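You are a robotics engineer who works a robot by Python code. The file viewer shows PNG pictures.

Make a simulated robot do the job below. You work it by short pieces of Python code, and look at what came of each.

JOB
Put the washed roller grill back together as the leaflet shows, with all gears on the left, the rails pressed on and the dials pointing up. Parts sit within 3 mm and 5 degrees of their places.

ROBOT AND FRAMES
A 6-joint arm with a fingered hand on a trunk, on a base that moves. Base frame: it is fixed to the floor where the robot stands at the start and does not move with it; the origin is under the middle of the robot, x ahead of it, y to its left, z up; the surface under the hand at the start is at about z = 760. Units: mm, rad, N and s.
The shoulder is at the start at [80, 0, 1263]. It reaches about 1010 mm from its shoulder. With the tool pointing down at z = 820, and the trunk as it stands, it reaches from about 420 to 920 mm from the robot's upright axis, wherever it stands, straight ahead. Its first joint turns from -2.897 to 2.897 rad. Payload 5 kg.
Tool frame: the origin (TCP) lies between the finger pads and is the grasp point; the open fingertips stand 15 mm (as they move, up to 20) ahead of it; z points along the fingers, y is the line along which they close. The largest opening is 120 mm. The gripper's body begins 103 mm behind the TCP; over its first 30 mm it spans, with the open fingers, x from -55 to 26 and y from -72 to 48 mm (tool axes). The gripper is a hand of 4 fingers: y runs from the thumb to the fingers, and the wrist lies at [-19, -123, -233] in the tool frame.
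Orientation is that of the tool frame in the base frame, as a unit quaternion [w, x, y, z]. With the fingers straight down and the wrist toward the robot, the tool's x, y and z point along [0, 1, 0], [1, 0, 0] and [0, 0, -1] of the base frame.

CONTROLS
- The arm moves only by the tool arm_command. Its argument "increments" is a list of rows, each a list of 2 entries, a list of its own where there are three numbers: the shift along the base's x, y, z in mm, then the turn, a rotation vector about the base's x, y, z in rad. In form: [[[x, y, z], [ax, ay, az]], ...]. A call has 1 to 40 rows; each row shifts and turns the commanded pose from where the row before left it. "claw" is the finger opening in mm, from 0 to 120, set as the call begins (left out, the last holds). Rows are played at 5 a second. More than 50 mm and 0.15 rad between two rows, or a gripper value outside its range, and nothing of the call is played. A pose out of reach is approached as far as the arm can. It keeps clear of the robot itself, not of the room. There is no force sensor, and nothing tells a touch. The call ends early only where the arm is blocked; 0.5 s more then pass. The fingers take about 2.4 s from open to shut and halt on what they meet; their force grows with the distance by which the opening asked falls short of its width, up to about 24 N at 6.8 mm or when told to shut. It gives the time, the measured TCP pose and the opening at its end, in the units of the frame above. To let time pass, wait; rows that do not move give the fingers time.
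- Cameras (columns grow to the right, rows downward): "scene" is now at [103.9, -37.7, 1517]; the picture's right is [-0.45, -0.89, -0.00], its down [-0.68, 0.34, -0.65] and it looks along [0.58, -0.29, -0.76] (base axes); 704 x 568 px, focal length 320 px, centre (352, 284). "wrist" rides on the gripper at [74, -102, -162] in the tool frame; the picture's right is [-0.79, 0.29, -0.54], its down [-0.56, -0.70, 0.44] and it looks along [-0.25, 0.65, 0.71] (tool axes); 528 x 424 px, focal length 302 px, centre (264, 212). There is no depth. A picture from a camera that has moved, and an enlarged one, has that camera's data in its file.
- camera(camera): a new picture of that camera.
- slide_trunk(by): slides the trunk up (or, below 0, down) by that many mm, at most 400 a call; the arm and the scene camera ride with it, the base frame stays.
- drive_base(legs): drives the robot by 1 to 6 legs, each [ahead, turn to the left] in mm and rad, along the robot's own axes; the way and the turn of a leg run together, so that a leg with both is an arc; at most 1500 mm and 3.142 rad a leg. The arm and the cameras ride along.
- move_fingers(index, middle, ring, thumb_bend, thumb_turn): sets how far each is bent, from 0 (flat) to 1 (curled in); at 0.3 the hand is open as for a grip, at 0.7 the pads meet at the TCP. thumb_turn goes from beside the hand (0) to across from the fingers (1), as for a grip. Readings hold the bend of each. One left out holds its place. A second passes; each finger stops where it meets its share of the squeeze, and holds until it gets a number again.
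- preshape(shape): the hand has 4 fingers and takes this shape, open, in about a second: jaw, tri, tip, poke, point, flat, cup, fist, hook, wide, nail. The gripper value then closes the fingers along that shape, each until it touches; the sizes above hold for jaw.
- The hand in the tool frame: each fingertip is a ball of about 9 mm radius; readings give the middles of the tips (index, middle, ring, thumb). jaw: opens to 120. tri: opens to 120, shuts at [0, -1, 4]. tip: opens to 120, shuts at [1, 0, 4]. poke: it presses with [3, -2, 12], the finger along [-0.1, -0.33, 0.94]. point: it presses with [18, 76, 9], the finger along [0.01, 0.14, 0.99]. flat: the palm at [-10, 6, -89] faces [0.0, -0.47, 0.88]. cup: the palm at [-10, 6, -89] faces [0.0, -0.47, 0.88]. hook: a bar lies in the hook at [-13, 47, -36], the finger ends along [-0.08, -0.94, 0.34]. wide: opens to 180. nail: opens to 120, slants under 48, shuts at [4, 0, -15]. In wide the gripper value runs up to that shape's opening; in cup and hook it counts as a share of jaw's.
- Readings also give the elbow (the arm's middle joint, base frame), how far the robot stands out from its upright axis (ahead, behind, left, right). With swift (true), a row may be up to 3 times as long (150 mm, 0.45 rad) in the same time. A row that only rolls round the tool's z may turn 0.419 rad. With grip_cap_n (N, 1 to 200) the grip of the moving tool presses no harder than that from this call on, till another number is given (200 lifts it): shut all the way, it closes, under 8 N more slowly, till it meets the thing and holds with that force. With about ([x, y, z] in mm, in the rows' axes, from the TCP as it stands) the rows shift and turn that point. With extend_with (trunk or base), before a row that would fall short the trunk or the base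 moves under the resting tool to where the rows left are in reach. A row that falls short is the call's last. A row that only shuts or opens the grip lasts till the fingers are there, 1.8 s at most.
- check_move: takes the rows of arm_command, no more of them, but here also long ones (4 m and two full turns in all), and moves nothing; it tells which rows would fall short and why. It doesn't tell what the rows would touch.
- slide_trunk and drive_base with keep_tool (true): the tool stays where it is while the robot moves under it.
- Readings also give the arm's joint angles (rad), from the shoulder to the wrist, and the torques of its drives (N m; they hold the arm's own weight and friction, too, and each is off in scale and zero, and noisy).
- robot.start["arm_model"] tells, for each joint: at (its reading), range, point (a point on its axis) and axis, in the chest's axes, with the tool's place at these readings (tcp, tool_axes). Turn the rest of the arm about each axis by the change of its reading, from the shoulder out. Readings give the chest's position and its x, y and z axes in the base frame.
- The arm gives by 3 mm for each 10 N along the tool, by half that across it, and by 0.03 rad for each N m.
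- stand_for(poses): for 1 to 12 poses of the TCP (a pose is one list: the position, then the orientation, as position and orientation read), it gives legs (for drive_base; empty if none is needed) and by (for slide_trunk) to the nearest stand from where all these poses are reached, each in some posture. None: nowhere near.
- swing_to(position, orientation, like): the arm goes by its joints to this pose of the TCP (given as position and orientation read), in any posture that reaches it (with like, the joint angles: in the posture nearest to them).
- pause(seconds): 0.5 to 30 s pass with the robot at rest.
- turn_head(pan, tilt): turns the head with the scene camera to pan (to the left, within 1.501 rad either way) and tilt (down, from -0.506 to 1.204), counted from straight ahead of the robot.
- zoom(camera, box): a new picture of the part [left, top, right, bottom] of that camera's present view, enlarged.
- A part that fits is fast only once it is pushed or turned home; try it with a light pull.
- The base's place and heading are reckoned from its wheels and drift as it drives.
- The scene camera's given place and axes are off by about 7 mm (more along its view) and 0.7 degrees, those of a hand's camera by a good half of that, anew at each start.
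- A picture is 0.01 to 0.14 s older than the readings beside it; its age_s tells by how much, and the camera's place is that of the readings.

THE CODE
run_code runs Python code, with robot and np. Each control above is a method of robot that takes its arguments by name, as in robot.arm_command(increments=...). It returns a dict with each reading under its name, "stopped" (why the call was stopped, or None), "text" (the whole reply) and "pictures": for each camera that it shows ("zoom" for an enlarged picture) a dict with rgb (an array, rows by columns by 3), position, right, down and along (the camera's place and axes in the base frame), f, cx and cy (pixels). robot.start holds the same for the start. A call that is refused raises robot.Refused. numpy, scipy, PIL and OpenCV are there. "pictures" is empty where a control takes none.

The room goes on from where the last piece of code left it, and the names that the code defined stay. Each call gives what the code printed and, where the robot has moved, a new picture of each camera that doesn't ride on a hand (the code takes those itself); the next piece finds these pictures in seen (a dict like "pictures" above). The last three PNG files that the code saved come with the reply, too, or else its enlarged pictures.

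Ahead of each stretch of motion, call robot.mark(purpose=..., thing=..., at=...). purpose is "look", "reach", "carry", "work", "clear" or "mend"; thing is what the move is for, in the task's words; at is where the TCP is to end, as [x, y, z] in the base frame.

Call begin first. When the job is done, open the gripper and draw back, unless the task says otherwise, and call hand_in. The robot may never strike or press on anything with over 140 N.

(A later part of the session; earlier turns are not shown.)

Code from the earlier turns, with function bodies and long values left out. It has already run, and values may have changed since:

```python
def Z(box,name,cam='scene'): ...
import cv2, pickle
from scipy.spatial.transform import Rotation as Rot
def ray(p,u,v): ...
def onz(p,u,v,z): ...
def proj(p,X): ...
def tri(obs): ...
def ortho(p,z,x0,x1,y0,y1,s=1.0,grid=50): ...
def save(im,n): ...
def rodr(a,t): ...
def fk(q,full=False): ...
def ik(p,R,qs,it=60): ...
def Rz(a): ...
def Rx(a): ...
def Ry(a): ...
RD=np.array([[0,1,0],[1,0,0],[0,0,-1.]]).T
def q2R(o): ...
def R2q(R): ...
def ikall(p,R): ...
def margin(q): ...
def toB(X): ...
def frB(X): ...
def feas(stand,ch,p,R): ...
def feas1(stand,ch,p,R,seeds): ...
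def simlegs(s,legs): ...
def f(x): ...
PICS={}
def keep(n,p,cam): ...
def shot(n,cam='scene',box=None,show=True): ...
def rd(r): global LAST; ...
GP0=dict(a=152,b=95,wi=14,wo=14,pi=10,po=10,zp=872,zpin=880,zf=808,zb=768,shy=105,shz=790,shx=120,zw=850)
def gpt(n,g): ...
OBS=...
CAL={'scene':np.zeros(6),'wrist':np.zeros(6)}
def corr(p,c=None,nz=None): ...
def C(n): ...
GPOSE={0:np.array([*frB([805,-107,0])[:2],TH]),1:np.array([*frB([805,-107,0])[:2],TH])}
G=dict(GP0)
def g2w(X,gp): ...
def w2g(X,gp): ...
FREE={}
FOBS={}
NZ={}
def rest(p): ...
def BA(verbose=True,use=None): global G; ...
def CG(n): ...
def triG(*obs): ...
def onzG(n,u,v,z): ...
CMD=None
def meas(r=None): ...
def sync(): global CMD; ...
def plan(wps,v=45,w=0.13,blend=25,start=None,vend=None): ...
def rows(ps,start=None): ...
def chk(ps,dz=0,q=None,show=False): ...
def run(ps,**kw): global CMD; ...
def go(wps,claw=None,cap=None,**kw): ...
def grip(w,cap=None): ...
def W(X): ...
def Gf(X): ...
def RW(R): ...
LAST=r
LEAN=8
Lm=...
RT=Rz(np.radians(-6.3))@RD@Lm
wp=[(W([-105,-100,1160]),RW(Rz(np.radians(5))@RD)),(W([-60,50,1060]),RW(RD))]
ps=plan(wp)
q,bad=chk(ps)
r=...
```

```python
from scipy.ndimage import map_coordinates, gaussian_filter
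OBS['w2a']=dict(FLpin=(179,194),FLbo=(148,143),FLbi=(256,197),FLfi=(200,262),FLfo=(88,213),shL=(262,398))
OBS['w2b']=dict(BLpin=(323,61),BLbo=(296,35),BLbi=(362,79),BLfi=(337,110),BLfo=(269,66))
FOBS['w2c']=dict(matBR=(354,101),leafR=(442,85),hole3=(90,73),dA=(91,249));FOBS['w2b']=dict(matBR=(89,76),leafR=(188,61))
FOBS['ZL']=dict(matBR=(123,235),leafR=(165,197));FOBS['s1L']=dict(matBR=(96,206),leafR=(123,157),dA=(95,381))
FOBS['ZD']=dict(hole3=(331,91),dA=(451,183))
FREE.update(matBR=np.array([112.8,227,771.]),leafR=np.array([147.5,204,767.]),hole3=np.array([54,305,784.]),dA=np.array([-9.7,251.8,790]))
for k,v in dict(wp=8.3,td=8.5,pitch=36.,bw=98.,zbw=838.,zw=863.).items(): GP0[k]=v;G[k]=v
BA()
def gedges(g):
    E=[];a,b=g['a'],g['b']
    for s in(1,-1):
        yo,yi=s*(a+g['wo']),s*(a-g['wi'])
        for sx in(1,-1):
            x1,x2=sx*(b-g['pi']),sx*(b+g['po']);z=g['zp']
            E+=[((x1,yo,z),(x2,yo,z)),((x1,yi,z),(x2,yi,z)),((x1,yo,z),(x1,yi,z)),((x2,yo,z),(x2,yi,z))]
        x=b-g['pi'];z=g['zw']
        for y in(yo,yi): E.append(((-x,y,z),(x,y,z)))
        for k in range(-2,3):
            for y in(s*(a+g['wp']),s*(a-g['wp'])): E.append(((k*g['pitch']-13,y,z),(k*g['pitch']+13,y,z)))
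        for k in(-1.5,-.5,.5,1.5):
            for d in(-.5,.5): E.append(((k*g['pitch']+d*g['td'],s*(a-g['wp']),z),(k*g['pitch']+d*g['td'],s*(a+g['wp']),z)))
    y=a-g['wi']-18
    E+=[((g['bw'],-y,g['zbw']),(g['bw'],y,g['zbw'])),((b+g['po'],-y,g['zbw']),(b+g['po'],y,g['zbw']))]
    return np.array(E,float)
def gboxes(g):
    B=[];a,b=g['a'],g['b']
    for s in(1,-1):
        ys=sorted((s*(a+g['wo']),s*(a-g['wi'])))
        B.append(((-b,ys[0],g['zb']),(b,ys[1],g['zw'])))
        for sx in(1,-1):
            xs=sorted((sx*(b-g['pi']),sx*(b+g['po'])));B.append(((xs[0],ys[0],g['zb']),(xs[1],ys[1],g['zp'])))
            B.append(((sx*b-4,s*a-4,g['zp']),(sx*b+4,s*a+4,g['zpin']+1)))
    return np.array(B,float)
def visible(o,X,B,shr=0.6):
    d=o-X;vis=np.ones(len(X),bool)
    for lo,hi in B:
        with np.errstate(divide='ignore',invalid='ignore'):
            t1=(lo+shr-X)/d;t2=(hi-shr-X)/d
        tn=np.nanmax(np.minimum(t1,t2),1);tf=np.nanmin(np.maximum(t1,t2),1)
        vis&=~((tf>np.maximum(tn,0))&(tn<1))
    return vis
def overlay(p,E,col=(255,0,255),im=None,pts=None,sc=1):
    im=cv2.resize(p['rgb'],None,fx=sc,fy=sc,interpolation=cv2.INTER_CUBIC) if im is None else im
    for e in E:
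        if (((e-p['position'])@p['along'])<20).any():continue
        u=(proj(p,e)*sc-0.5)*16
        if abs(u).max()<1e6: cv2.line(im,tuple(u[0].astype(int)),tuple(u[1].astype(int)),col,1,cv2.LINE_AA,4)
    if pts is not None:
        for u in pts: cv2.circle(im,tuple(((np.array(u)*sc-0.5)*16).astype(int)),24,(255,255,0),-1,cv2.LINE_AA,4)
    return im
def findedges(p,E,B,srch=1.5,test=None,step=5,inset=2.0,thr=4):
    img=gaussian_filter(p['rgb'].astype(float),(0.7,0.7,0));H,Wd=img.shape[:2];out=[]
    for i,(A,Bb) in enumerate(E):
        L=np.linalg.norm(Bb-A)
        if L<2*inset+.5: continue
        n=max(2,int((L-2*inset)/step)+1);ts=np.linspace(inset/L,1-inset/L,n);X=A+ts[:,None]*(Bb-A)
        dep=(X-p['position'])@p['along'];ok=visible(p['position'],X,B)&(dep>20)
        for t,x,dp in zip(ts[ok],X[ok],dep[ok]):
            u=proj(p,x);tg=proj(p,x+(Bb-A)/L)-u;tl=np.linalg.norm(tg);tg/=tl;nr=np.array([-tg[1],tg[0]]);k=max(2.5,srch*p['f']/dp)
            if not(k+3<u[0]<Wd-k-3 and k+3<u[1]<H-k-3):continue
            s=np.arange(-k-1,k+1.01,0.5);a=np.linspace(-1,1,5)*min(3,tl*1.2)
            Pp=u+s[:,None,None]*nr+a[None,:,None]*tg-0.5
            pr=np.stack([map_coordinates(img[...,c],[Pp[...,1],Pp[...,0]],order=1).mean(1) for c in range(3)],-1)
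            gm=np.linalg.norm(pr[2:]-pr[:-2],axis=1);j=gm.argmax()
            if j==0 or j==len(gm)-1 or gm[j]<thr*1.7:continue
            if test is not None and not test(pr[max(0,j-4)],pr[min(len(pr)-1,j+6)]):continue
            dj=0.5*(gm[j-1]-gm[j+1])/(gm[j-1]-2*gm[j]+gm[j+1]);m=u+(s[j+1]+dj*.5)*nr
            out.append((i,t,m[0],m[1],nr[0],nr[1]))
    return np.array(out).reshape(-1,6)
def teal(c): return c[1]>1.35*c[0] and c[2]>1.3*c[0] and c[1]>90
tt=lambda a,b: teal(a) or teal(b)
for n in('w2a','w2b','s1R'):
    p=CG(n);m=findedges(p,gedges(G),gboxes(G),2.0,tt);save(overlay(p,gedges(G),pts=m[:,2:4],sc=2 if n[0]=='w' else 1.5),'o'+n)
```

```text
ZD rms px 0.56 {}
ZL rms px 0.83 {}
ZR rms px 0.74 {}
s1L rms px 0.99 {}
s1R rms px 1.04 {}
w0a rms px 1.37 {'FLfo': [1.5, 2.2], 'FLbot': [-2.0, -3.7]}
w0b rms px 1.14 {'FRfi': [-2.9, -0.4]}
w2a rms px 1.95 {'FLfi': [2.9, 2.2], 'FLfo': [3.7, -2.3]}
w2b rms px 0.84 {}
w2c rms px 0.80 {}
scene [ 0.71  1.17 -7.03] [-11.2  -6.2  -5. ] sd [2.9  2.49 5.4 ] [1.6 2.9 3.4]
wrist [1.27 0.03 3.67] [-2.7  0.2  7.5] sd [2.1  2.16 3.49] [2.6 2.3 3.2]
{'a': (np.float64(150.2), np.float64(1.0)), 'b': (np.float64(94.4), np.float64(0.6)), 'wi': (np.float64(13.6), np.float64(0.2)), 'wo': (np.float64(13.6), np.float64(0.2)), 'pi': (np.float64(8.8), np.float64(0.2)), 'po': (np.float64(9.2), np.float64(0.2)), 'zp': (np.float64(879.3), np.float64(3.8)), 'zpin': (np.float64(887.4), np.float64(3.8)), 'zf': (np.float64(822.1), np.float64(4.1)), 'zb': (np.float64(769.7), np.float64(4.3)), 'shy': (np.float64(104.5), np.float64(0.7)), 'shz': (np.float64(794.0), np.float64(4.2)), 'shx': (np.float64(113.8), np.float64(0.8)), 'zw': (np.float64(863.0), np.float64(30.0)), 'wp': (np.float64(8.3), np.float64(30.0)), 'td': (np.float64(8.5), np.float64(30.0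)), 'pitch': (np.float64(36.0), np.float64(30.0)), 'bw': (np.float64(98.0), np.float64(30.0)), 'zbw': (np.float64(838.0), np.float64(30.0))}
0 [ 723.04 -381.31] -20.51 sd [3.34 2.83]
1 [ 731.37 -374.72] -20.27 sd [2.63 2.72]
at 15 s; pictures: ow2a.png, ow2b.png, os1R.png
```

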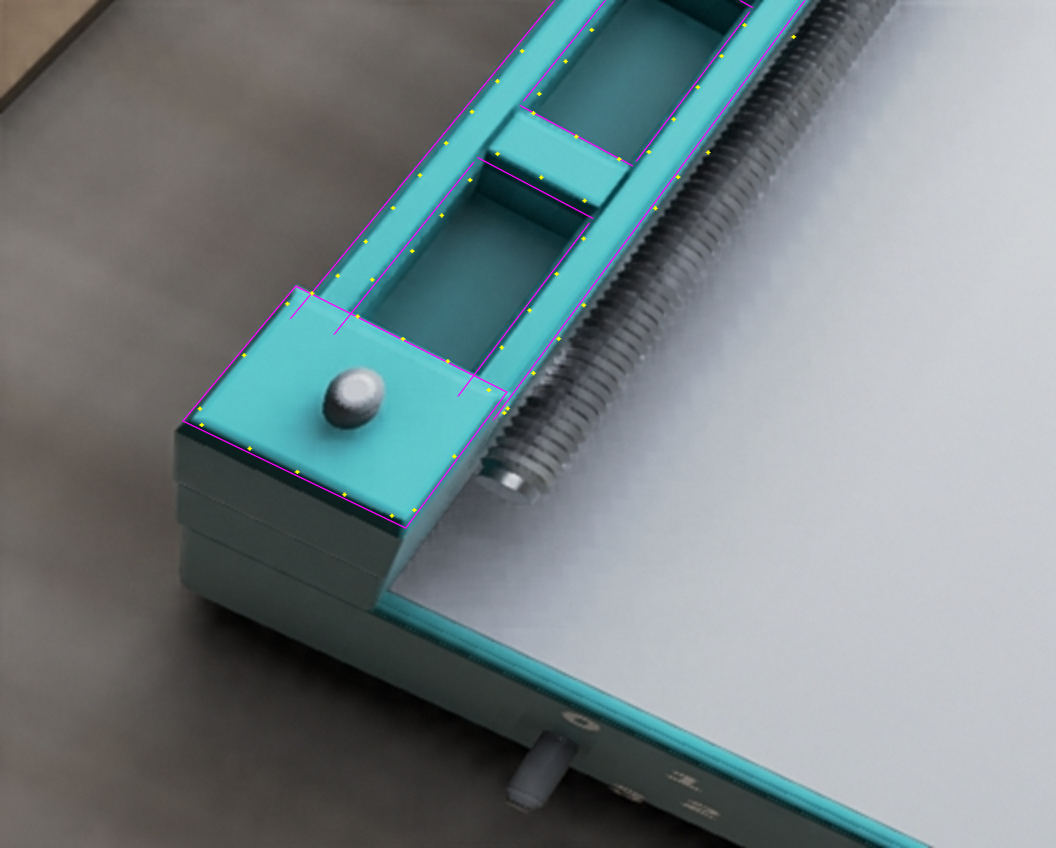

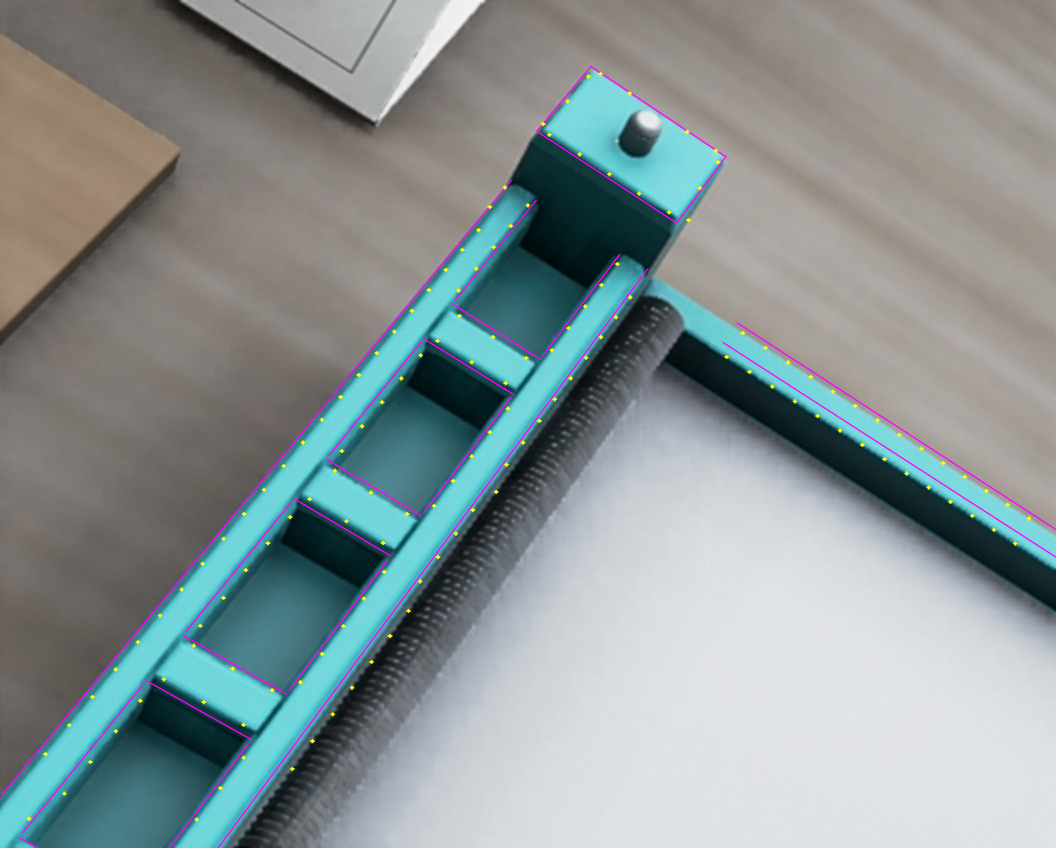

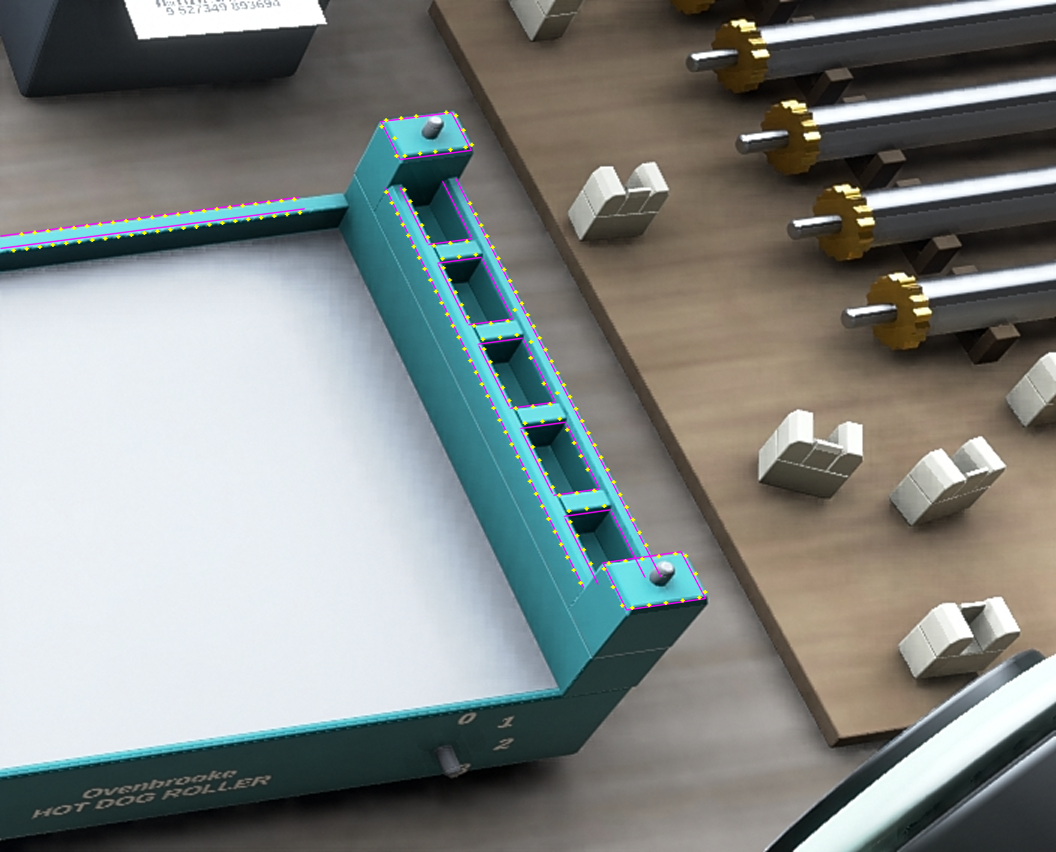

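```python
for k,v in dict(ch=0.4,ws=13.,bw=96.,bw2=103.).items(): GP0[k]=v;G[k]=v
def gedges(g):
    E=[];a,b=g['a'],g['b'];c=g['ch']
    for s in(1,-1):
        yo,yi=s*(a+g['wo']-c),s*(a-g['wi']+c)
        for sx in(1,-1):
            x1,x2=sx*(b-g['pi']+c),sx*(b+g['po']-c);z=g['zp']
            E+=[((x1,yo,z),(x2,yo,z)),((x1,yi,z),(x2,yi,z)),((x1,yo,z),(x1,yi,z)),((x2,yo,z),(x2,yi,z))]
        x=b-g['pi'];z=g['zw']
        for y in(s*(a+g['ws']),s*(a-g['ws'])): E.append(((-x,y,z),(x,y,z)))
        for k in range(-2,3):
            for y in(s*(a+g['wp']),s*(a-g['wp'])): E.append(((k*g['pitch']-13,y,z),(k*g['pitch']+13,y,z)))
        for k in(-1.5,-.5,.5,1.5):
            for d in(-.5,.5): E.append(((k*g['pitch']+d*g['td'],s*(a-g['wp']),z),(k*g['pitch']+d*g['td'],s*(a+g['wp']),z)))
    y=a-g['wi']-18
    E+=[((g['bw'],-y,g['zbw']),(g['bw'],y,g['zbw'])),((g['bw2'],-y,g['zbw']),(g['bw2'],y,g['zbw']))]
    return np.array(E,float)
EOBS={}
def CG(n):
    p=corr(PICS[n],None,NZ.get(rest(PICS[n])));gp=GPOSE[p['stand']];q=dict(p);q['position']=w2g(p['position'],gp)
    for k in('right','down','along'): q[k]=p[k]@Rz(gp[2])
    return q
def addE(n,srch=1.5,keepf=None,extra=None):
    B=gboxes(G) if extra is None else np.r_[gboxes(G),extra]
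    m=findedges(CG(n),gedges(G),B,srch,tt,step=6)
    if keepf is not None: m=m[[bool(keepf(r)) for r in m]]
    EOBS[n]=m;return m
import scipy.sparse as sp
def BA(verbose=True,use=None,fix=False):
    global G
    names=sorted(n for n in set(OBS)|set(FOBS)|set(EOBS) if use is None or n in use)
    rests=sorted({rest(PICS[n]) for n in names});sts=sorted({PICS[n]['stand'] for n in names});gk=list(G);fk_=sorted({k for n in names for k in FOBS.get(n,{})})
    x0=np.r_[CAL['scene'],CAL['wrist'],[G[k] for k in gk],np.concatenate([GPOSE[s] for s in sts]),np.concatenate([NZ.get(r,np.zeros(6)) for r in rests]),np.concatenate([FREE[k] for k in fk_]) if fk_ else []]
    def unpack(x):
        i=12;g=dict(zip(gk,x[i:i+len(gk)]));i+=len(gk);gp={s:x[i+3*j:i+3*j+3] for j,s in enumerate(sts)};i+=3*len(sts)
        nz={r:x[i+6*j:i+6*j+6] for j,r in enumerate(rests)};i+=6*len(rests);fr={k:x[i+3*j:i+3*j+3] for j,k in enumerate(fk_)}
        return {'scene':x[:6],'wrist':x[6:12]},g,gp,nz,fr
    def prior(x):
        cal,g,gp,nz,fr=unpack(x)
        return np.concatenate([cal['scene']/[4,4,7,.008,.008,.008],cal['wrist']/[2.5,2.5,4,.005,.005,.005],[(g[k]-GP0[k])/30 for k in gk]]+[nz[r]/NZS[r[0]] for r in rests])
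    cache={}
    def pic(n,U,rep=False):
        cal,g,gp,nz,fr=U;out=[]
        p=PICS[n];q=corr(p,cal[p['cam']],nz[rest(p)]);o=OBS.get(n,{});fo=FOBS.get(n,{});s=n
        if o or fo:
            X=np.array([gpt(k,g) for k in o]+[fr[k] for k in fo]);uv=np.array(list(o.values())+list(fo.values()),float)+0.5
            Xw=g2w(X,gp[p['stand']]);e=proj(q,Xw)-uv;mm=np.linalg.norm(Xw-q['position'],axis=1)/p['f']
            sg=np.sqrt(0.9**2+(0.3/mm)**2);out.append((e/sg[:,None]).ravel())
            if rep: s+=' pts %.2f %s'%(np.sqrt((e**2).mean()),{k:np.round(v,1).tolist() for k,v,s_ in zip(list(o)+list(fo),e,sg) if abs(v).max()>2.2*s_})
        m=EOBS.get(n)
        if m is not None and len(m):
            key=tuple(g.values())
            if key not in cache: cache.clear();cache[key]=gedges(g)
            E=cache[key][m[:,0].astype(int)];Xw=g2w(E[:,0]+m[:,1:2]*(E[:,1]-E[:,0]),gp[p['stand']])
            e=((proj(q,Xw)-m[:,2:4])*m[:,4:6]).sum(1);mm=np.linalg.norm(Xw-q['position'],axis=1)/p['f']
            z=e/np.sqrt(0.4**2+(0.3/mm)**2);out.append(0.45*np.sign(z)*np.sqrt(2.25*np.log1p(z*z/2.25)))
            if rep: s+=' edges %d med %.2f mm'%(len(m),np.median(abs(e*mm)))
        if rep: print(s)
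        return np.concatenate(out) if out else np.zeros(0)
    ng=12+len(gk);ns=ng+3*len(sts);nr=ns+6*len(rests)
    def deps(n):
        p=PICS[n];c=0 if p['cam']=='scene' else 6;si=ng+3*sts.index(p['stand']);ri=ns+6*rests.index(rest(p))
        return set(range(c,c+6))|set(range(12,ng))|set(range(si,si+3))|set(range(ri,ri+6))|{nr+3*fk_.index(k)+j for k in FOBS.get(n,{}) for j in range(3)}
    D={n:deps(n) for n in names};x=x0.copy()
    for it in range(8):
        U=unpack(x);rs=[prior(x)]+[pic(n,U) for n in names];off=np.cumsum([0]+[len(r) for r in rs]);r0=np.concatenate(rs);Jm=np.zeros((len(r0),len(x)))
        for j in range(len(x)):
            h=1e-5;x2=x.copy();x2[j]+=h;U=unpack(x2);Jm[:off[1],j]=(prior(x2)-rs[0])/h
            for i,n in enumerate(names):
                if j in D[n]: Jm[off[i+1]:off[i+2],j]=(pic(n,U)-rs[i+1])/h
        wt=1/np.sqrt(np.sqrt(1+(r0/2)**2));wt[:off[1]]=1;Jw=Jm*wt[:,None];Hh=Jw.T@Jw+1e-9*np.eye(len(x));dx=-np.linalg.solve(Hh,Jw.T@(r0*wt));x=x+dx
        if abs(dx).max()<0.02:break
    cal,g,gp,nz,fr=unpack(x);CAL.update(cal);G={k:float(v) for k,v in g.items()};GPOSE.update(gp);NZ.update(nz);FREE.update(fr)
    if verbose:
        if verbose>1:
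            for n in names: pic(n,unpack(x),True)
            for r in rests: print(r[0],np.array(r[1:]),nz[r][:3],np.round(nz[r][3:]*1000,1))
        scal,sg_,sgp,_,_=unpack(np.sqrt(np.diag(np.linalg.inv(Hh))))
        for c in cal: print(c,cal[c][:3],np.round(cal[c][3:]*1000,1),'sd',scal[c][:3],np.round(scal[c][3:]*1000,1))
        print(' '.join('%s=%.1f'%(k,g[k]) for k in g),'| sd zp %.1f a %.2f'%(sg_['zp'],sg_['a']))
        for s in sts: print(s,gp[s][:2],np.degrees(gp[s][2]).round(2),'sd',sgp[s][:2])
NZS={'scene':np.array([.4,.4,.4,.0007,.0007,.0007]),'wrist':np.array([.4,.4,.4,.001,.001,.001])}
for n in('w0a','w0b','w2a','w2b','w2c','w2d','s1L','s1R','ZL','ZR'): addE(n,2.0)
BA(0)
for n in list(EOBS): addE(n,1.3)
BA(2)
hb=(triG(('ZT1',188,239),('s1H',248,167))[0]+triG(('ZT1',292,239),('s1H',392,160))[0])/2;print(hb,FREE)
HC=hb+Rz(np.radians(-6.3))@[-14,0,0]
r=go([(W(HC+[-45,-130,150]),RW(Rz(np.radians(-4))@RD)),(W(HC+[0,0,42]),RW(RT))],blend=60)
shot('w3','wrist');shot('w3a','wrist',[190,205,340,330])
```

```text
ZD pts 0.54 {}
ZL pts 0.91 {} edges 206 med 0.12 mm
ZR pts 0.65 {} edges 190 med 0.21 mm
s1L pts 1.02 {} edges 215 med 0.12 mm
s1R pts 1.19 {'BRfi': [2.5, 0.2]} edges 166 med 0.12 mm
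w0a pts 1.56 {'FLbot': [-2.4, -4.4]} edges 124 med 0.18 mm
w0b pts 1.24 {'FRfi': [-2.6, -1.0], 'BRfi': [0.7, -2.5]} edges 163 med 0.16 mm
w2a pts 2.21 {'FLfi': [3.9, 2.1], 'FLfo': [4.5, -2.4]} edges 49 med 0.30 mm
w2b pts 0.90 {} edges 120 med 0.13 mm
w2c pts 0.81 {} edges 82 med 0.11 mm
w2d edges 36 med 0.20 mm
scene [ 103.9  -37.7 1517. ] [ 0.04 -0.01 -0.21] [ 0.2  0.3 -0.1]
scene [ 409.2  155.9 1688.4] [-0.03  0.01  0.2 ] [-0.3 -0.3  0.1]
wrist [ 323.4 -501.8 1230.5] [-0.14  0.08  0.36] [-0.7  0.1 -0.1]
wrist [ 620.6 -202.3 1223. ] [ 0.17 -0.08 -0.32] [0.6 0.  0.5]
scene [ 0.52  0.43 -5.45] [-11.1  -4.1  -2.5] sd [2.66 2.25 4.55] [1.1 2.4 2.9]
wrist [1.37 0.31 3.35] [-4.6  3.2  9.2] sd [1.93 2.08 2.96] [2.2 1.9 2.6]
a=149.7 b=94.4 wi=13.2 wo=13.9 pi=8.8 po=9.0 zp=880.0 zpin=887.8 zf=822.4 zb=770.2 shy=104.3 shz=794.3 shx=113.6 zw=864.5 wp=8.4 td=6.4 pitch=35.8 bw=97.4 zbw=836.8 ch=0.5 ws=13.1 bw2=104.0 | sd zp 3.3 a 0.85
0 [ 722.99 -383.55] -20.71 sd [2.79 2.48]
1 [ 730.33 -375.74] -20.47 sd [2.31 2.33]
[ 97.69 496.27 782.05] {'matBR': array([111.61, 227.71, 770.23]), 'leafR': array([147.79, 204.65, 764.82]), 'hole3': array([ 51.79, 302.89, 781.02]), 'dA': array([-10.67, 252.25, 788.41])}
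rows 14 bad [] min margin 0.21 max step 0.10 elbow z 1047 q end [-0.09  0.23  0.    1.45 -0.04 -1.02  0.29]
stopped None t 18.3 pos [980.1, 62.1, 824.8] w 46.6 q [-0.086, 0.227, 0.0, 1.457, -0.038, -1.031, 0.293]
  err [-2.83  0.79  0.75] [ 2.7  5.1 -1.6] tips [[12.6, 32.2, 4.8], [-11.3, 32.3, 5.1], [-31.6, -7.9, -64.6], [-0.1, -33.3, 2.7]]
at 18 s; pictures: scene, w3.png, w3a.png
```

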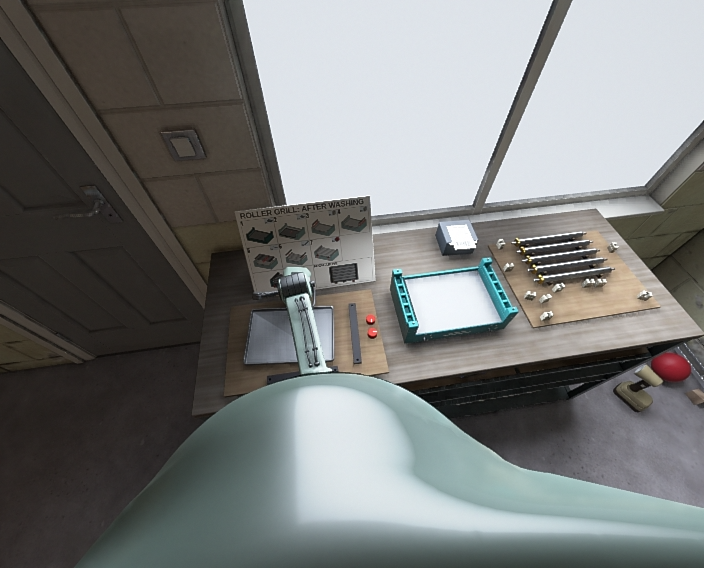

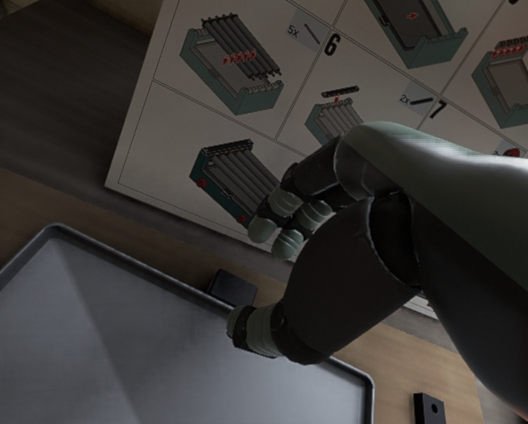

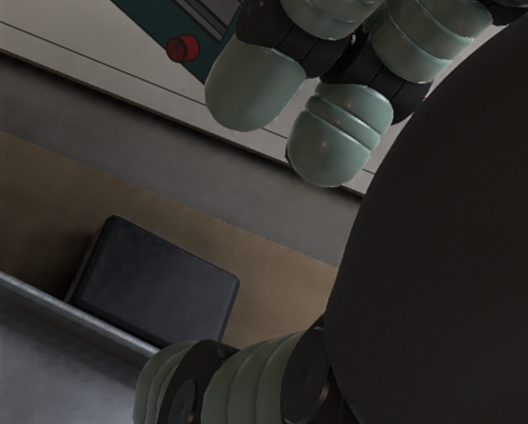

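```python
def bright(p,g=0.6): 
    x=p['rgb']/255.;x=(x/np.percentile(x,99.5)).clip(0,1)**g;return (x*255).astype(np.uint8)
a=shot('w3b','wrist',[175,255,275,335],False);b=shot('w3c','wrist',[10,170,150,280],False);c=shot('w3d','wrist',[335,330,455,424],False)
d=shot('w3e','wrist',[170,10,300,120],False);e=shot('w3f','wrist',[175,130,295,230],False)
save(bright(a),'a');save(np.hstack([bright(b),bright(c)]),'b');save(np.hstack([bright(d),bright(e)]),'c')
```

```text
at 18 s; pictures: a.png, b.png, c.png
```

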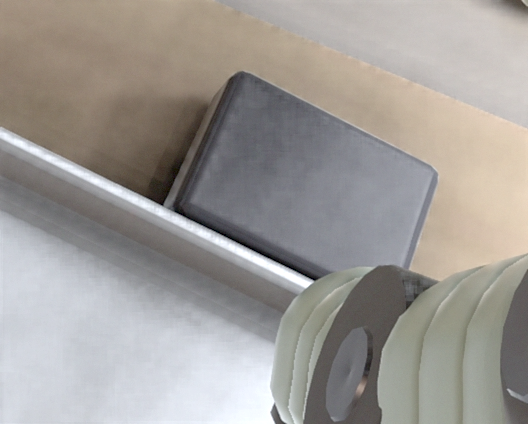

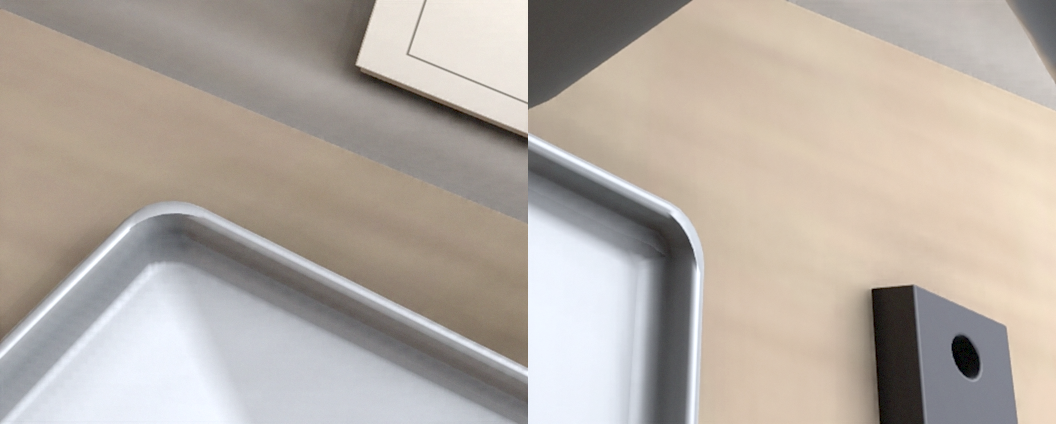

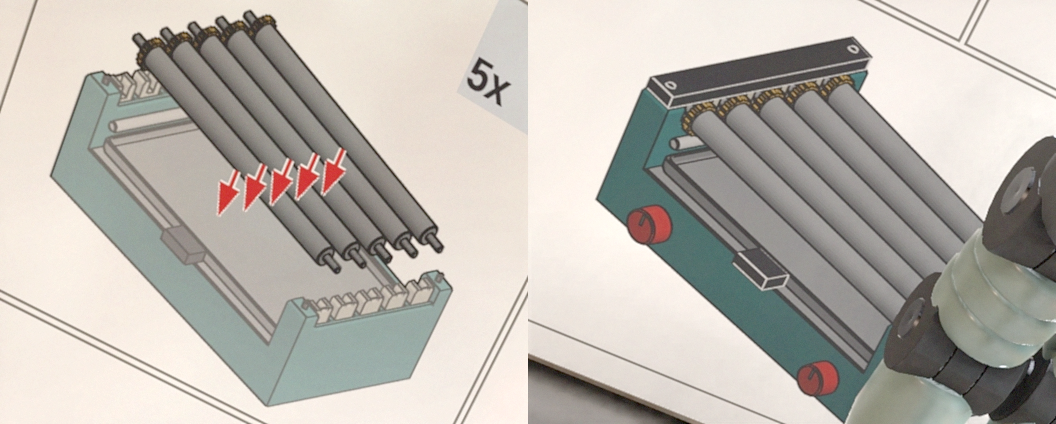

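```python
FOBS['w3d']=dict(hole3=(438,357));FOBS['w3c']=dict(leafL=(358,68));FOBS['s1T']=dict(leafL=(127,83),hole1=(600,508));FOBS['ZT2']=dict(leafL=(232,70),hole1=(572,437))
FOBS['w3b']=dict(hBL=(239,72),hBR=(436,172));FOBS['s1H']=dict(hBL=(248,167),hBR=(392,160));FOBS['ZT1']=dict(hBL=(188,239),hBR=(292,239))
FREE.update(leafL=np.array([138,621,765.]),hole1=np.array([-157,385,782.]),hBL=np.array([99,513,782.]),hBR=np.array([96,479,782.]))
BA(2);print(FREE)
zt=FREE['hBL'][2]
r1=onzG('w3c',300,254,zt);r2=onzG('w3d',60,162,zt);print('rim line',r1,r2,np.degrees(np.arctan2(*(r1-r2)[:2])))
for uv in[(0,128),(315,280),(0,141),(300,288),(175,208)]: print(uv,onzG('w3b',*uv,zt))
def onplane(p,u,v,X0,nrm):
    o,d=ray(p,u+.5,v+.5);return o+d*((X0-o)@nrm)/(d@nrm)
nT=Rz(np.radians(-6.3))@[1,0,0];X0=onzG('w3b',0,141,zt)
for uv in[(0,180),(275,312),(0,208)]: print('floor',uv,onplane(CG('w3b'),*uv,X0,nT))
X0=onzG('w3d',385,287,FREE['hole3'][2]);print('rail corner',X0,onplane(CG('w3d'),344,290,X0,np.array([0,1,0.])))
print('tcp',Gf(meas()[0]))
```

```text
ZD pts 0.54 {}
ZL pts 0.92 {} edges 206 med 0.12 mm
ZR pts 0.64 {} edges 190 med 0.21 mm
ZT1 pts 0.13 {}
ZT2 pts 0.50 {}
s1H pts 0.40 {}
s1L pts 1.04 {'FLbot': [-2.3, 0.1]} edges 215 med 0.11 mm
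s1R pts 1.19 {'BRfi': [2.6, 0.3]} edges 166 med 0.12 mm
s1T pts 0.25 {}
w0a pts 1.55 {'FLbot': [-2.3, -4.4]} edges 124 med 0.19 mm
w0b pts 1.23 {'FRfi': [-2.6, -1.0], 'BRfi': [0.7, -2.5]} edges 163 med 0.16 mm
w2a pts 2.16 {'FLfi': [3.7, 2.1], 'FLfo': [4.3, -2.5]} edges 49 med 0.28 mm
w2b pts 0.90 {} edges 120 med 0.14 mm
w2c pts 0.80 {} edges 82 med 0.11 mm
w2d edges 36 med 0.18 mm
w3b pts 0.44 {}
w3c pts 0.39 {}
w3d pts 0.19 {}
scene [ 103.9  -37.7 1517. ] [-0.01  0.1  -0.15] [ 0.   0.2 -0.1]
scene [ 409.2  155.9 1688.4] [ 0.02 -0.08  0.11] [-0.1 -0.3  0. ]
wrist [ 323.4 -501.8 1230.5] [-0.09  0.11  0.38] [-0.6  0.2 -0.2]
wrist [ 620.6 -202.3 1223. ] [ 0.01 -0.03 -0.37] [ 0.4 -0.2  0.7]
wrist [914.  152.6 996.2] [ 0.11 -0.08  0.01] [ 0.2  0.1 -0.3]
scene [ 0.43  1.83 -9.85] [-11.4  -6.9  -6.4] sd [2.22 2.12 3.09] [1.1 1.5 1.5]
wrist [ 1.17 -0.06  2.28] [-2.2  0.7  5.4] sd [1.87 2.02 2.91] [1.5 1.3 1.4]
a=150.4 b=94.8 wi=13.3 wo=14.0 pi=8.9 po=9.1 zp=879.0 zpin=886.8 zf=821.2 zb=768.6 shy=104.8 shz=792.9 shx=114.2 zw=863.4 wp=8.5 td=6.4 pitch=35.9 bw=97.9 zbw=835.5 ch=0.5 ws=13.1 bw2=104.5 | sd zp 3.0 a 0.33
0 [ 723.68 -380.35] -20.4 sd [2.26 1.81]
1 [ 731.15 -374.9 ] -20.2 sd [2.18 2.06]
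{'matBR': array([112.01, 228.79, 768.73]), 'leafR': array([148.36, 205.62, 763.26]), 'hole3': array([ 51.62, 304.15, 779.92]), 'dA': array([-10.83, 253.43, 787.07]), 'leafL': array([139.71, 625.58, 762.7 ]), 'hole1': array([-158.44,  387.82,  780.95]), 'hBL': array([100.  , 515.6 , 780.34]), 'hBR': array([ 96.72, 481.71, 780.01])}
rim line [ 86.83 609.56 780.34] [ 62.65 392.7  780.34] 6.360537036813257
(0, 128) [ 79.21 544.9  780.34]
(315, 280) [ 74.3  496.24 780.34]
(0, 141) [ 77.49 544.24 780.34]
(300, 288) [ 72.49 498.07 780.34]
(175, 208) [ 77.12 518.49 780.34]
floor (0, 180) [ 77.19 541.45 767.79]
floor (275, 312) [ 72.35 497.6  768.56]
floor (0, 208) [ 76.95 539.29 758.05]
rail corner [ 60.73 315.7  779.92] [ 60.8  315.7  769.86]
tcp [ 82.75 496.08 824.8 ]
at 18 s; pictures: none, as the robot has not moved
```

```python
def spheres(p,r=None,im=None,sc=1,rad=9):
    r=LAST if r is None else r;P_,R_=meas(r)
    im=cv2.resize(p['rgb'],None,fx=sc,fy=sc) if im is None else im
    for t in r['fingertips']:
        c=P_+R_@np.array(t);d=c-p['position'];d/=np.linalg.norm(d);e1=np.cross(d,[0,0,1.]);e1/=np.linalg.norm(e1);e2=np.cross(d,e1)
        a=np.linspace(0,2*np.pi,40);X=c+rad*(np.cos(a)[:,None]*e1+np.sin(a)[:,None]*e2)
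        cv2.polylines(im,[((proj(p,X)*sc-.5)*16).astype(np.int32)],True,(255,0,255),1,cv2.LINE_AA,4)
    return im
p=corr(PICS['w3a'],None,NZ[rest(PICS['w3a'])]);save(spheres(p,im=cv2.resize(bright(p),None,fx=2,fy=2),sc=2),'a')
cp=np.array(LAST['chest position']);cR=np.array(LAST['chest axes']).T
def f2(X,R,ch,seeds=((0,-1.8,2.5),(-0.5,-1.8,2.5))):
    pc=cR.T@(W(X)-[cp[0],cp[1],ch]);Rc=cR.T@RW(R);az=-np.arctan2(pc[1],pc[0]-80)
    for s in seeds:
        q,e=ik(pc,Rc,[az,0.8,0,0.8]+list(s),40)
        if e<1e-3 and q[5]<0: return q
for lean,tilt in((0,0),(4,0),(4,2)):
    Lx=Rot.from_rotvec(Rot.from_matrix(Lm).as_rotvec()*lean/8).as_matrix()@Rx(np.radians(-tilt));Rp=Rz(np.pi)@RD@Lx;print(lean,tilt,Rp[:,2])
    for ch in(1440,1460,1480,1500,1520,1540):
        print(' ',ch,'g' if f2([85,497,784],Rz(-.11)@RD@Lx,ch,[(0,-1,.3)]) is not None else ' ',' '.join(('%.2f'%margin(q) if q is not None else ' -- ') for q in [f2([x,0,838],Rp,ch) for x in(-310,-280,-240,-200,-160,-130,-100)]))
```

```text
0 0 [ 0.  0. -1.]
  1440 g  --   --   --   --  0.02 0.10  -- 
  1460 g  --   --   --  0.02 0.09 0.19  -- 
  1480 g 0.02 0.03 0.05 0.09 0.17  --   -- 
  1500 g 0.08 0.08 0.11 0.16 0.29  --   -- 
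  1520 g 0.13 0.14 0.17 0.24  --   --   -- 
  1540 g 0.20 0.21 0.25 0.36  --   --   -- 
4 0 [-0.   -0.07 -1.  ]
  1440 g  --   --   --   --  0.03 0.09 0.22
  1460 g  --   --  0.01 0.04 0.09 0.17  -- 
  1480 g 0.05 0.05 0.06 0.10 0.17 0.29  -- 
  1500 g 0.10 0.10 0.12 0.16 0.26  --   -- 
  1520 g 0.16 0.16 0.19 0.24 0.26  --   -- 
  1540 g 0.22 0.22 0.26 0.34  --   --   -- 
4 2 [-0.03 -0.07 -1.  ]
  1440 g  --   --   --   --  0.03 0.10  -- 
  1460 g  --   --  0.00 0.03 0.10 0.20  -- 
  1480 g 0.04 0.04 0.06 0.10 0.18  --   -- 
  1500 g 0.09 0.10 0.12 0.17 0.30  --   -- 
  1520 g 0.15 0.16 0.18 0.25  --   --   -- 
  1540 g 0.21 0.22 0.26 0.37  --   --   --
at 18 s; pictures: a.png
```

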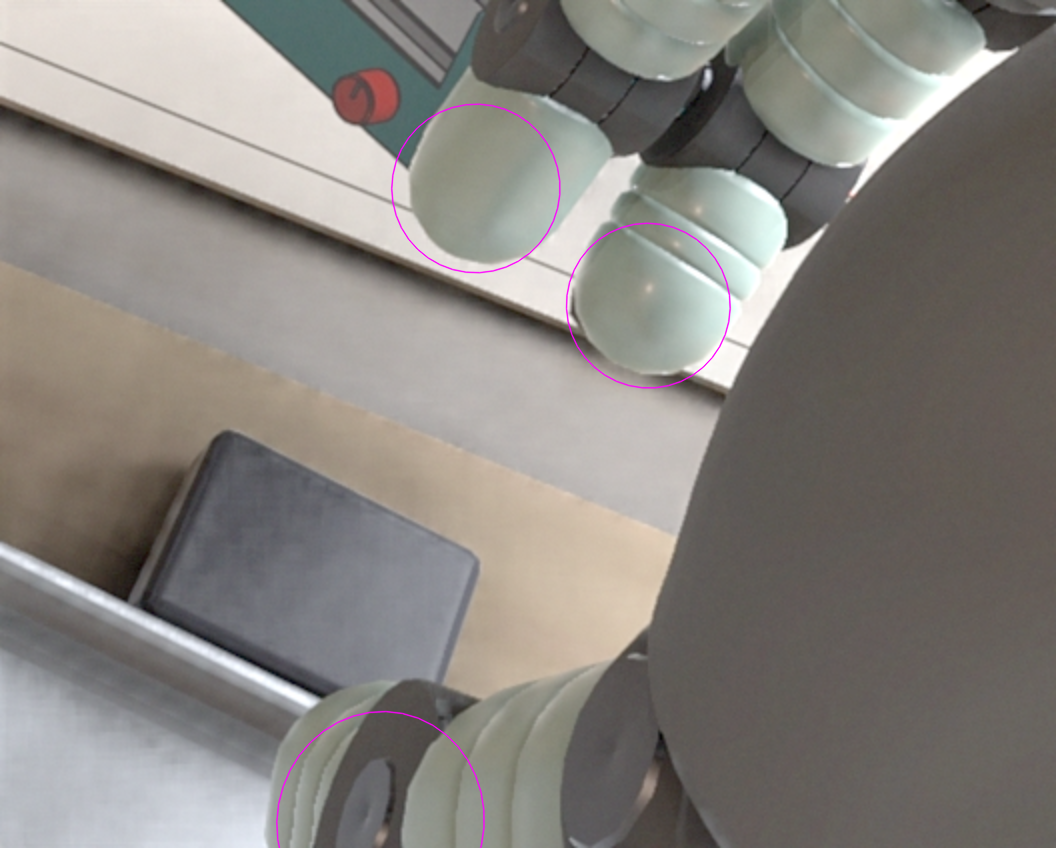

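```python
sync()
Lx=Rot.from_rotvec(Rot.from_matrix(Lm).as_rotvec()*2/8).as_matrix()@Rx(np.radians(-2))
RT=Rz(np.radians(-6.35))@RD@Lx
def tipsG(r=None):
    r=LAST if r is None else r;P_,R_=meas(r);return Gf(P_+np.array(r['fingertips'])@R_.T)
r=go([(W([86,500,781.5]),RW(RT))],v=16);print(tipsG(),r['joint torques'])
a=shot('w4','wrist',[190,190,340,350],False);save(bright(a),'a')
```

```text
rows 5 bad [] min margin 0.99 max step 0.05 elbow z 1052 q end [-0.14  0.24  0.    1.32 -0.2  -0.9   0.38]
stopped None t 19.7 pos [988.5, 65.3, 788.4] w 47.7 q [-0.143, 0.25, 0.0, 1.318, -0.19, -0.911, 0.368]
  err [4.   0.64 6.9 ] [3.8 0.1 1.6] tips [[12.6, 32.2, 4.8], [-11.3, 32.3, 5.1], [-31.6, -7.9, -64.6], [-1.6, -35.7, 3.5]]
[[123.07 511.11 785.15]
 [120.58 487.37 783.94]
 [ 75.84 469.24 851.45]
 [ 54.03 504.45 783.66]] [-0.48, 9.44, -0.89, 4.38, -0.18, 0.42, -0.16]
at 20 s; pictures: scene, a.png
```

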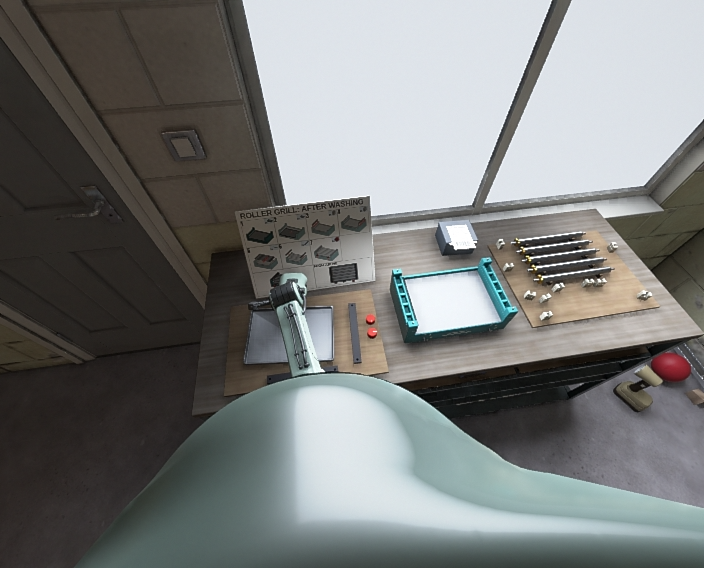

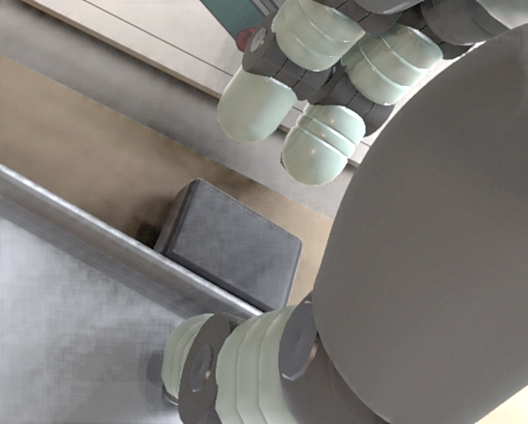

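```python
a=shot('w4a','wrist',[200,290,290,362],False);b=shot('w4b','wrist',[220,205,320,285],False);save(np.hstack([bright(a),bright(b)]),'a')
c=shot('s4',box=[255,270,320,320],show=False);save(bright(c),'b')
d=shot('w4f','wrist',show=False);save(bright(d),'c')
for n in('w4',):
    print(onzG(n,197,178,780.3),onzG(n,303,240,780.3),FREE['hBL'],FREE['hBR'])
```

```text
[100.5  516.41 780.3 ] [ 97.35 482.56 780.3 ] [100.   515.6  780.34] [ 96.72 481.71 780.01]
at 20 s; pictures: a.png, b.png, c.png
```

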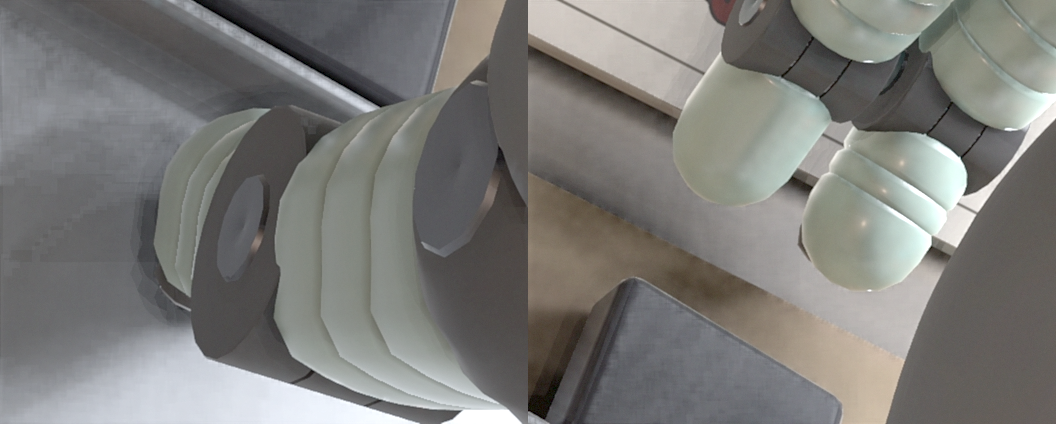

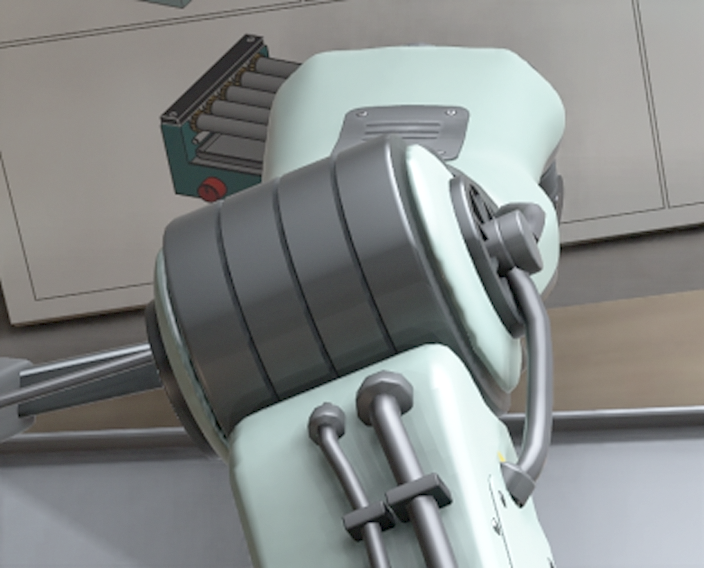

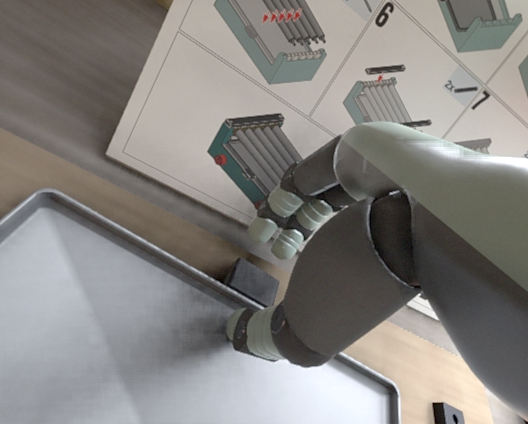

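```python
def CN(n): return corr(PICS[n],None,NZ.get(rest(PICS[n])))
im=spheres(CN('ZB2'),robot.start,sc=3);save(np.hstack([im[780:1200,900:1380],im[60:480,60:620]]),'a')
im=spheres(CN('W0'),robot.start,sc=6);save(np.hstack([im[2000:2544,1100:1650],im[950:1494,1500:2050]]),'b')
im=spheres(CN('w4a'),im=cv2.resize(bright(PICS['w4a'],0.5),None,fx=2,fy=2),sc=2);save(im,'c')
```

```text
at 20 s; pictures: a.png, b.png, c.png
```

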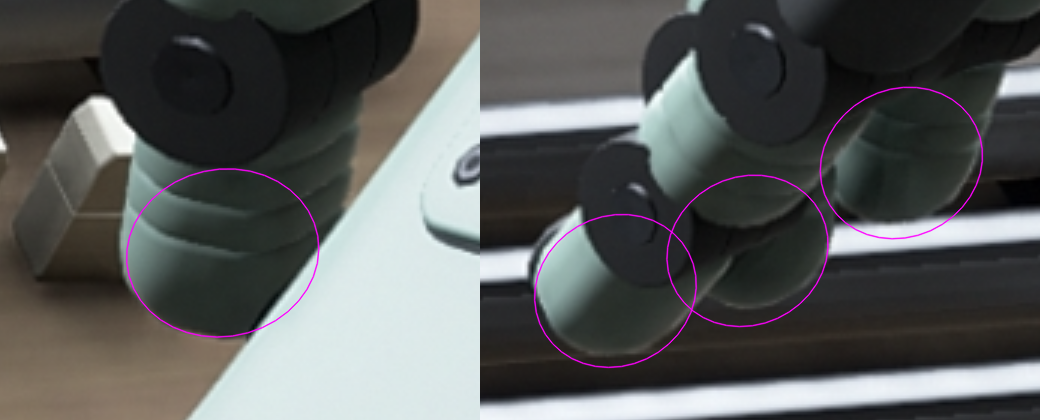

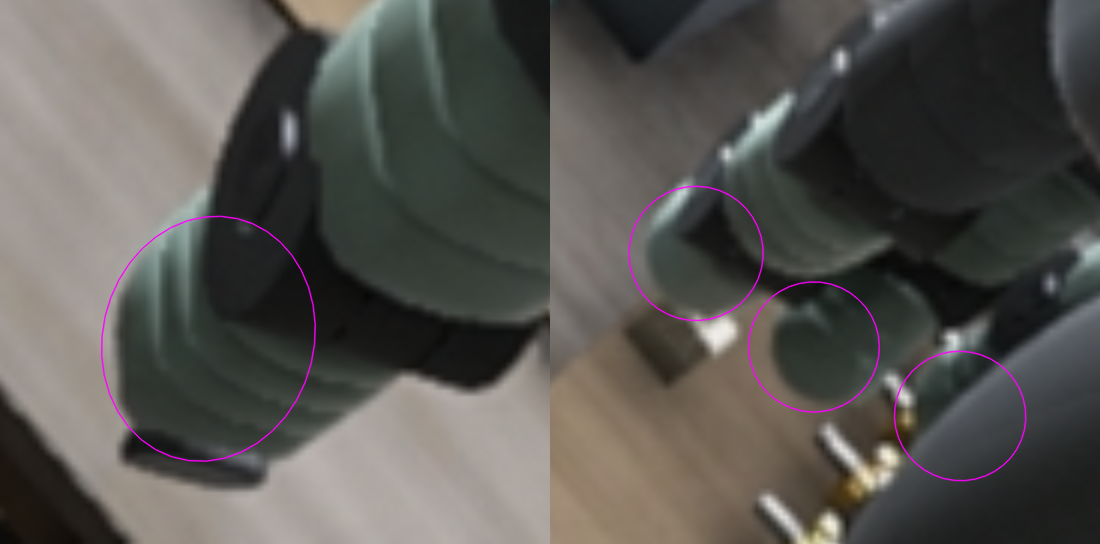

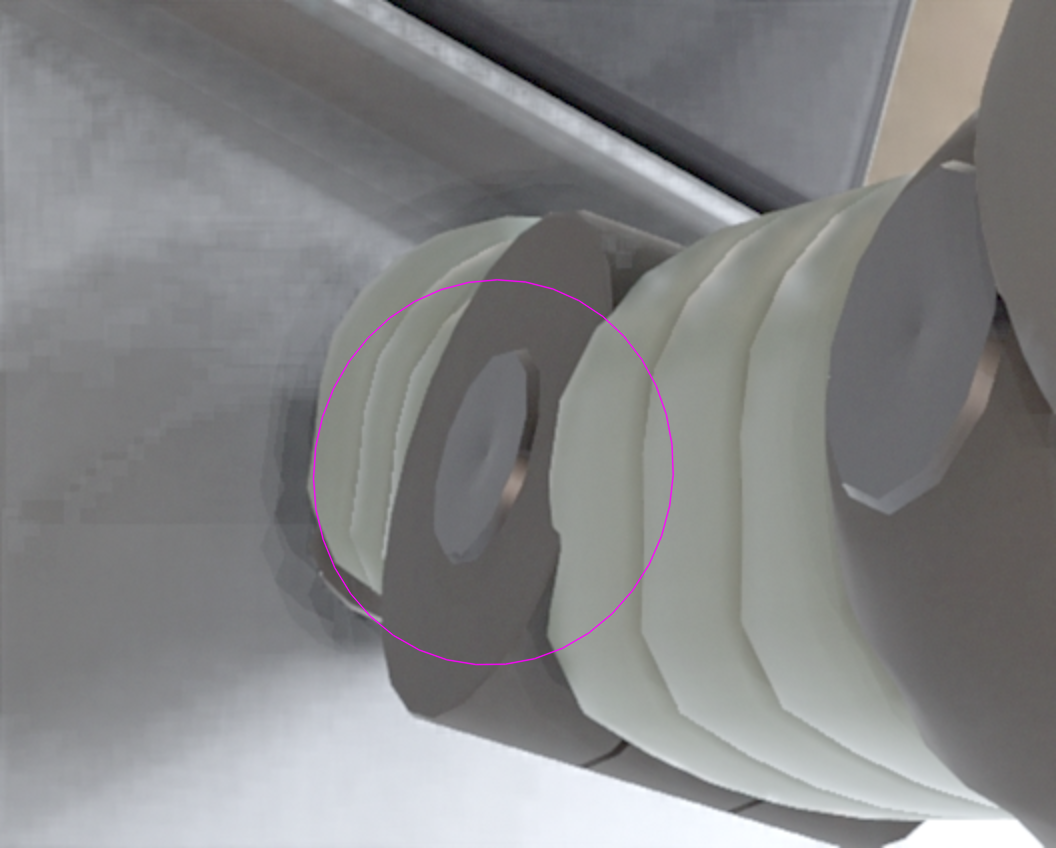

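```python
print(Gf(meas()[0]),Gf(CMD[0]))
r=run([(CMD[0]+RW(np.eye(3))@[-2.5,0,5.0],CMD[1])]);print(Gf(meas()[0]),r['joint torques']);print(tipsG())
```

```text
[ 89.53 501.98 788.4 ] [ 86.  500.  781.5]
stopped None t 20.4 pos [985.0, 65.3, 789.2] w 43.8 q [-0.145, 0.239, 0.0, 1.333, -0.194, -0.918, 0.37]
  err [ 2.85 -0.22  2.7 ] [3.8 0.1 1.6] tips [[12.6, 32.2, 4.8], [-11.3, 32.3, 5.1], [-31.6, -7.9, -64.6], [-0.4, -32.0, 3.6]]
[ 86.25 500.77 789.2 ] [-1.82, 11.37, -1.05, 6.87, -0.27, 1.0, -0.05]
[[119.79 509.9  785.95]
 [117.29 486.16 784.74]
 [ 72.56 468.03 852.25]
 [ 54.55 504.03 784.53]]
at 20 s; pictures: scene
```

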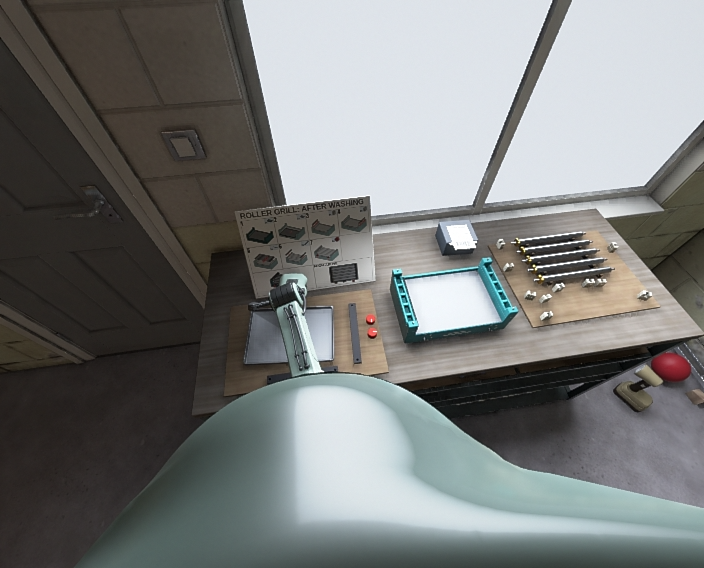

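```python
r=run([(CMD[0]+[0,0,2.3],CMD[1])]+[(CMD[0]+[0,0,2.3],CMD[1])]*5,claw=0.);print(Gf(meas()[0]),r['joint torques'],r['bend']);print(tipsG())
a=shot('w5','wrist',[200,225,330,340],False);save(spheres(CN('w5'),im=cv2.resize(bright(a),None,fx=2,fy=2),sc=2),'a')
```

```text
stopped None t 22.1 pos [986.1, 65.5, 790.3] w 18.6 q [-0.147, 0.232, 0.0, 1.342, -0.199, -0.913, 0.375]
  err [ 3.95 -0.02  1.5 ] [-0.8 -7.6 -0.3] tips [[11.5, 18.1, 4.4], [-10.9, 18.4, 4.9], [-32.6, -8.0, -67.4], [0.0, -23.3, 3.3]]
[ 87.21 501.34 790.3 ] [-1.88, 14.14, -1.31, 8.69, -0.16, 1.11, -0.06] [0.64, 0.64, 0.97, 0.63, 1.0]
[[106.66 510.87 787.1 ]
 [104.5  488.61 785.77]
 [ 72.57 467.66 856.03]
 [ 64.23 504.06 786.03]]
at 22 s; pictures: scene, a.png
```

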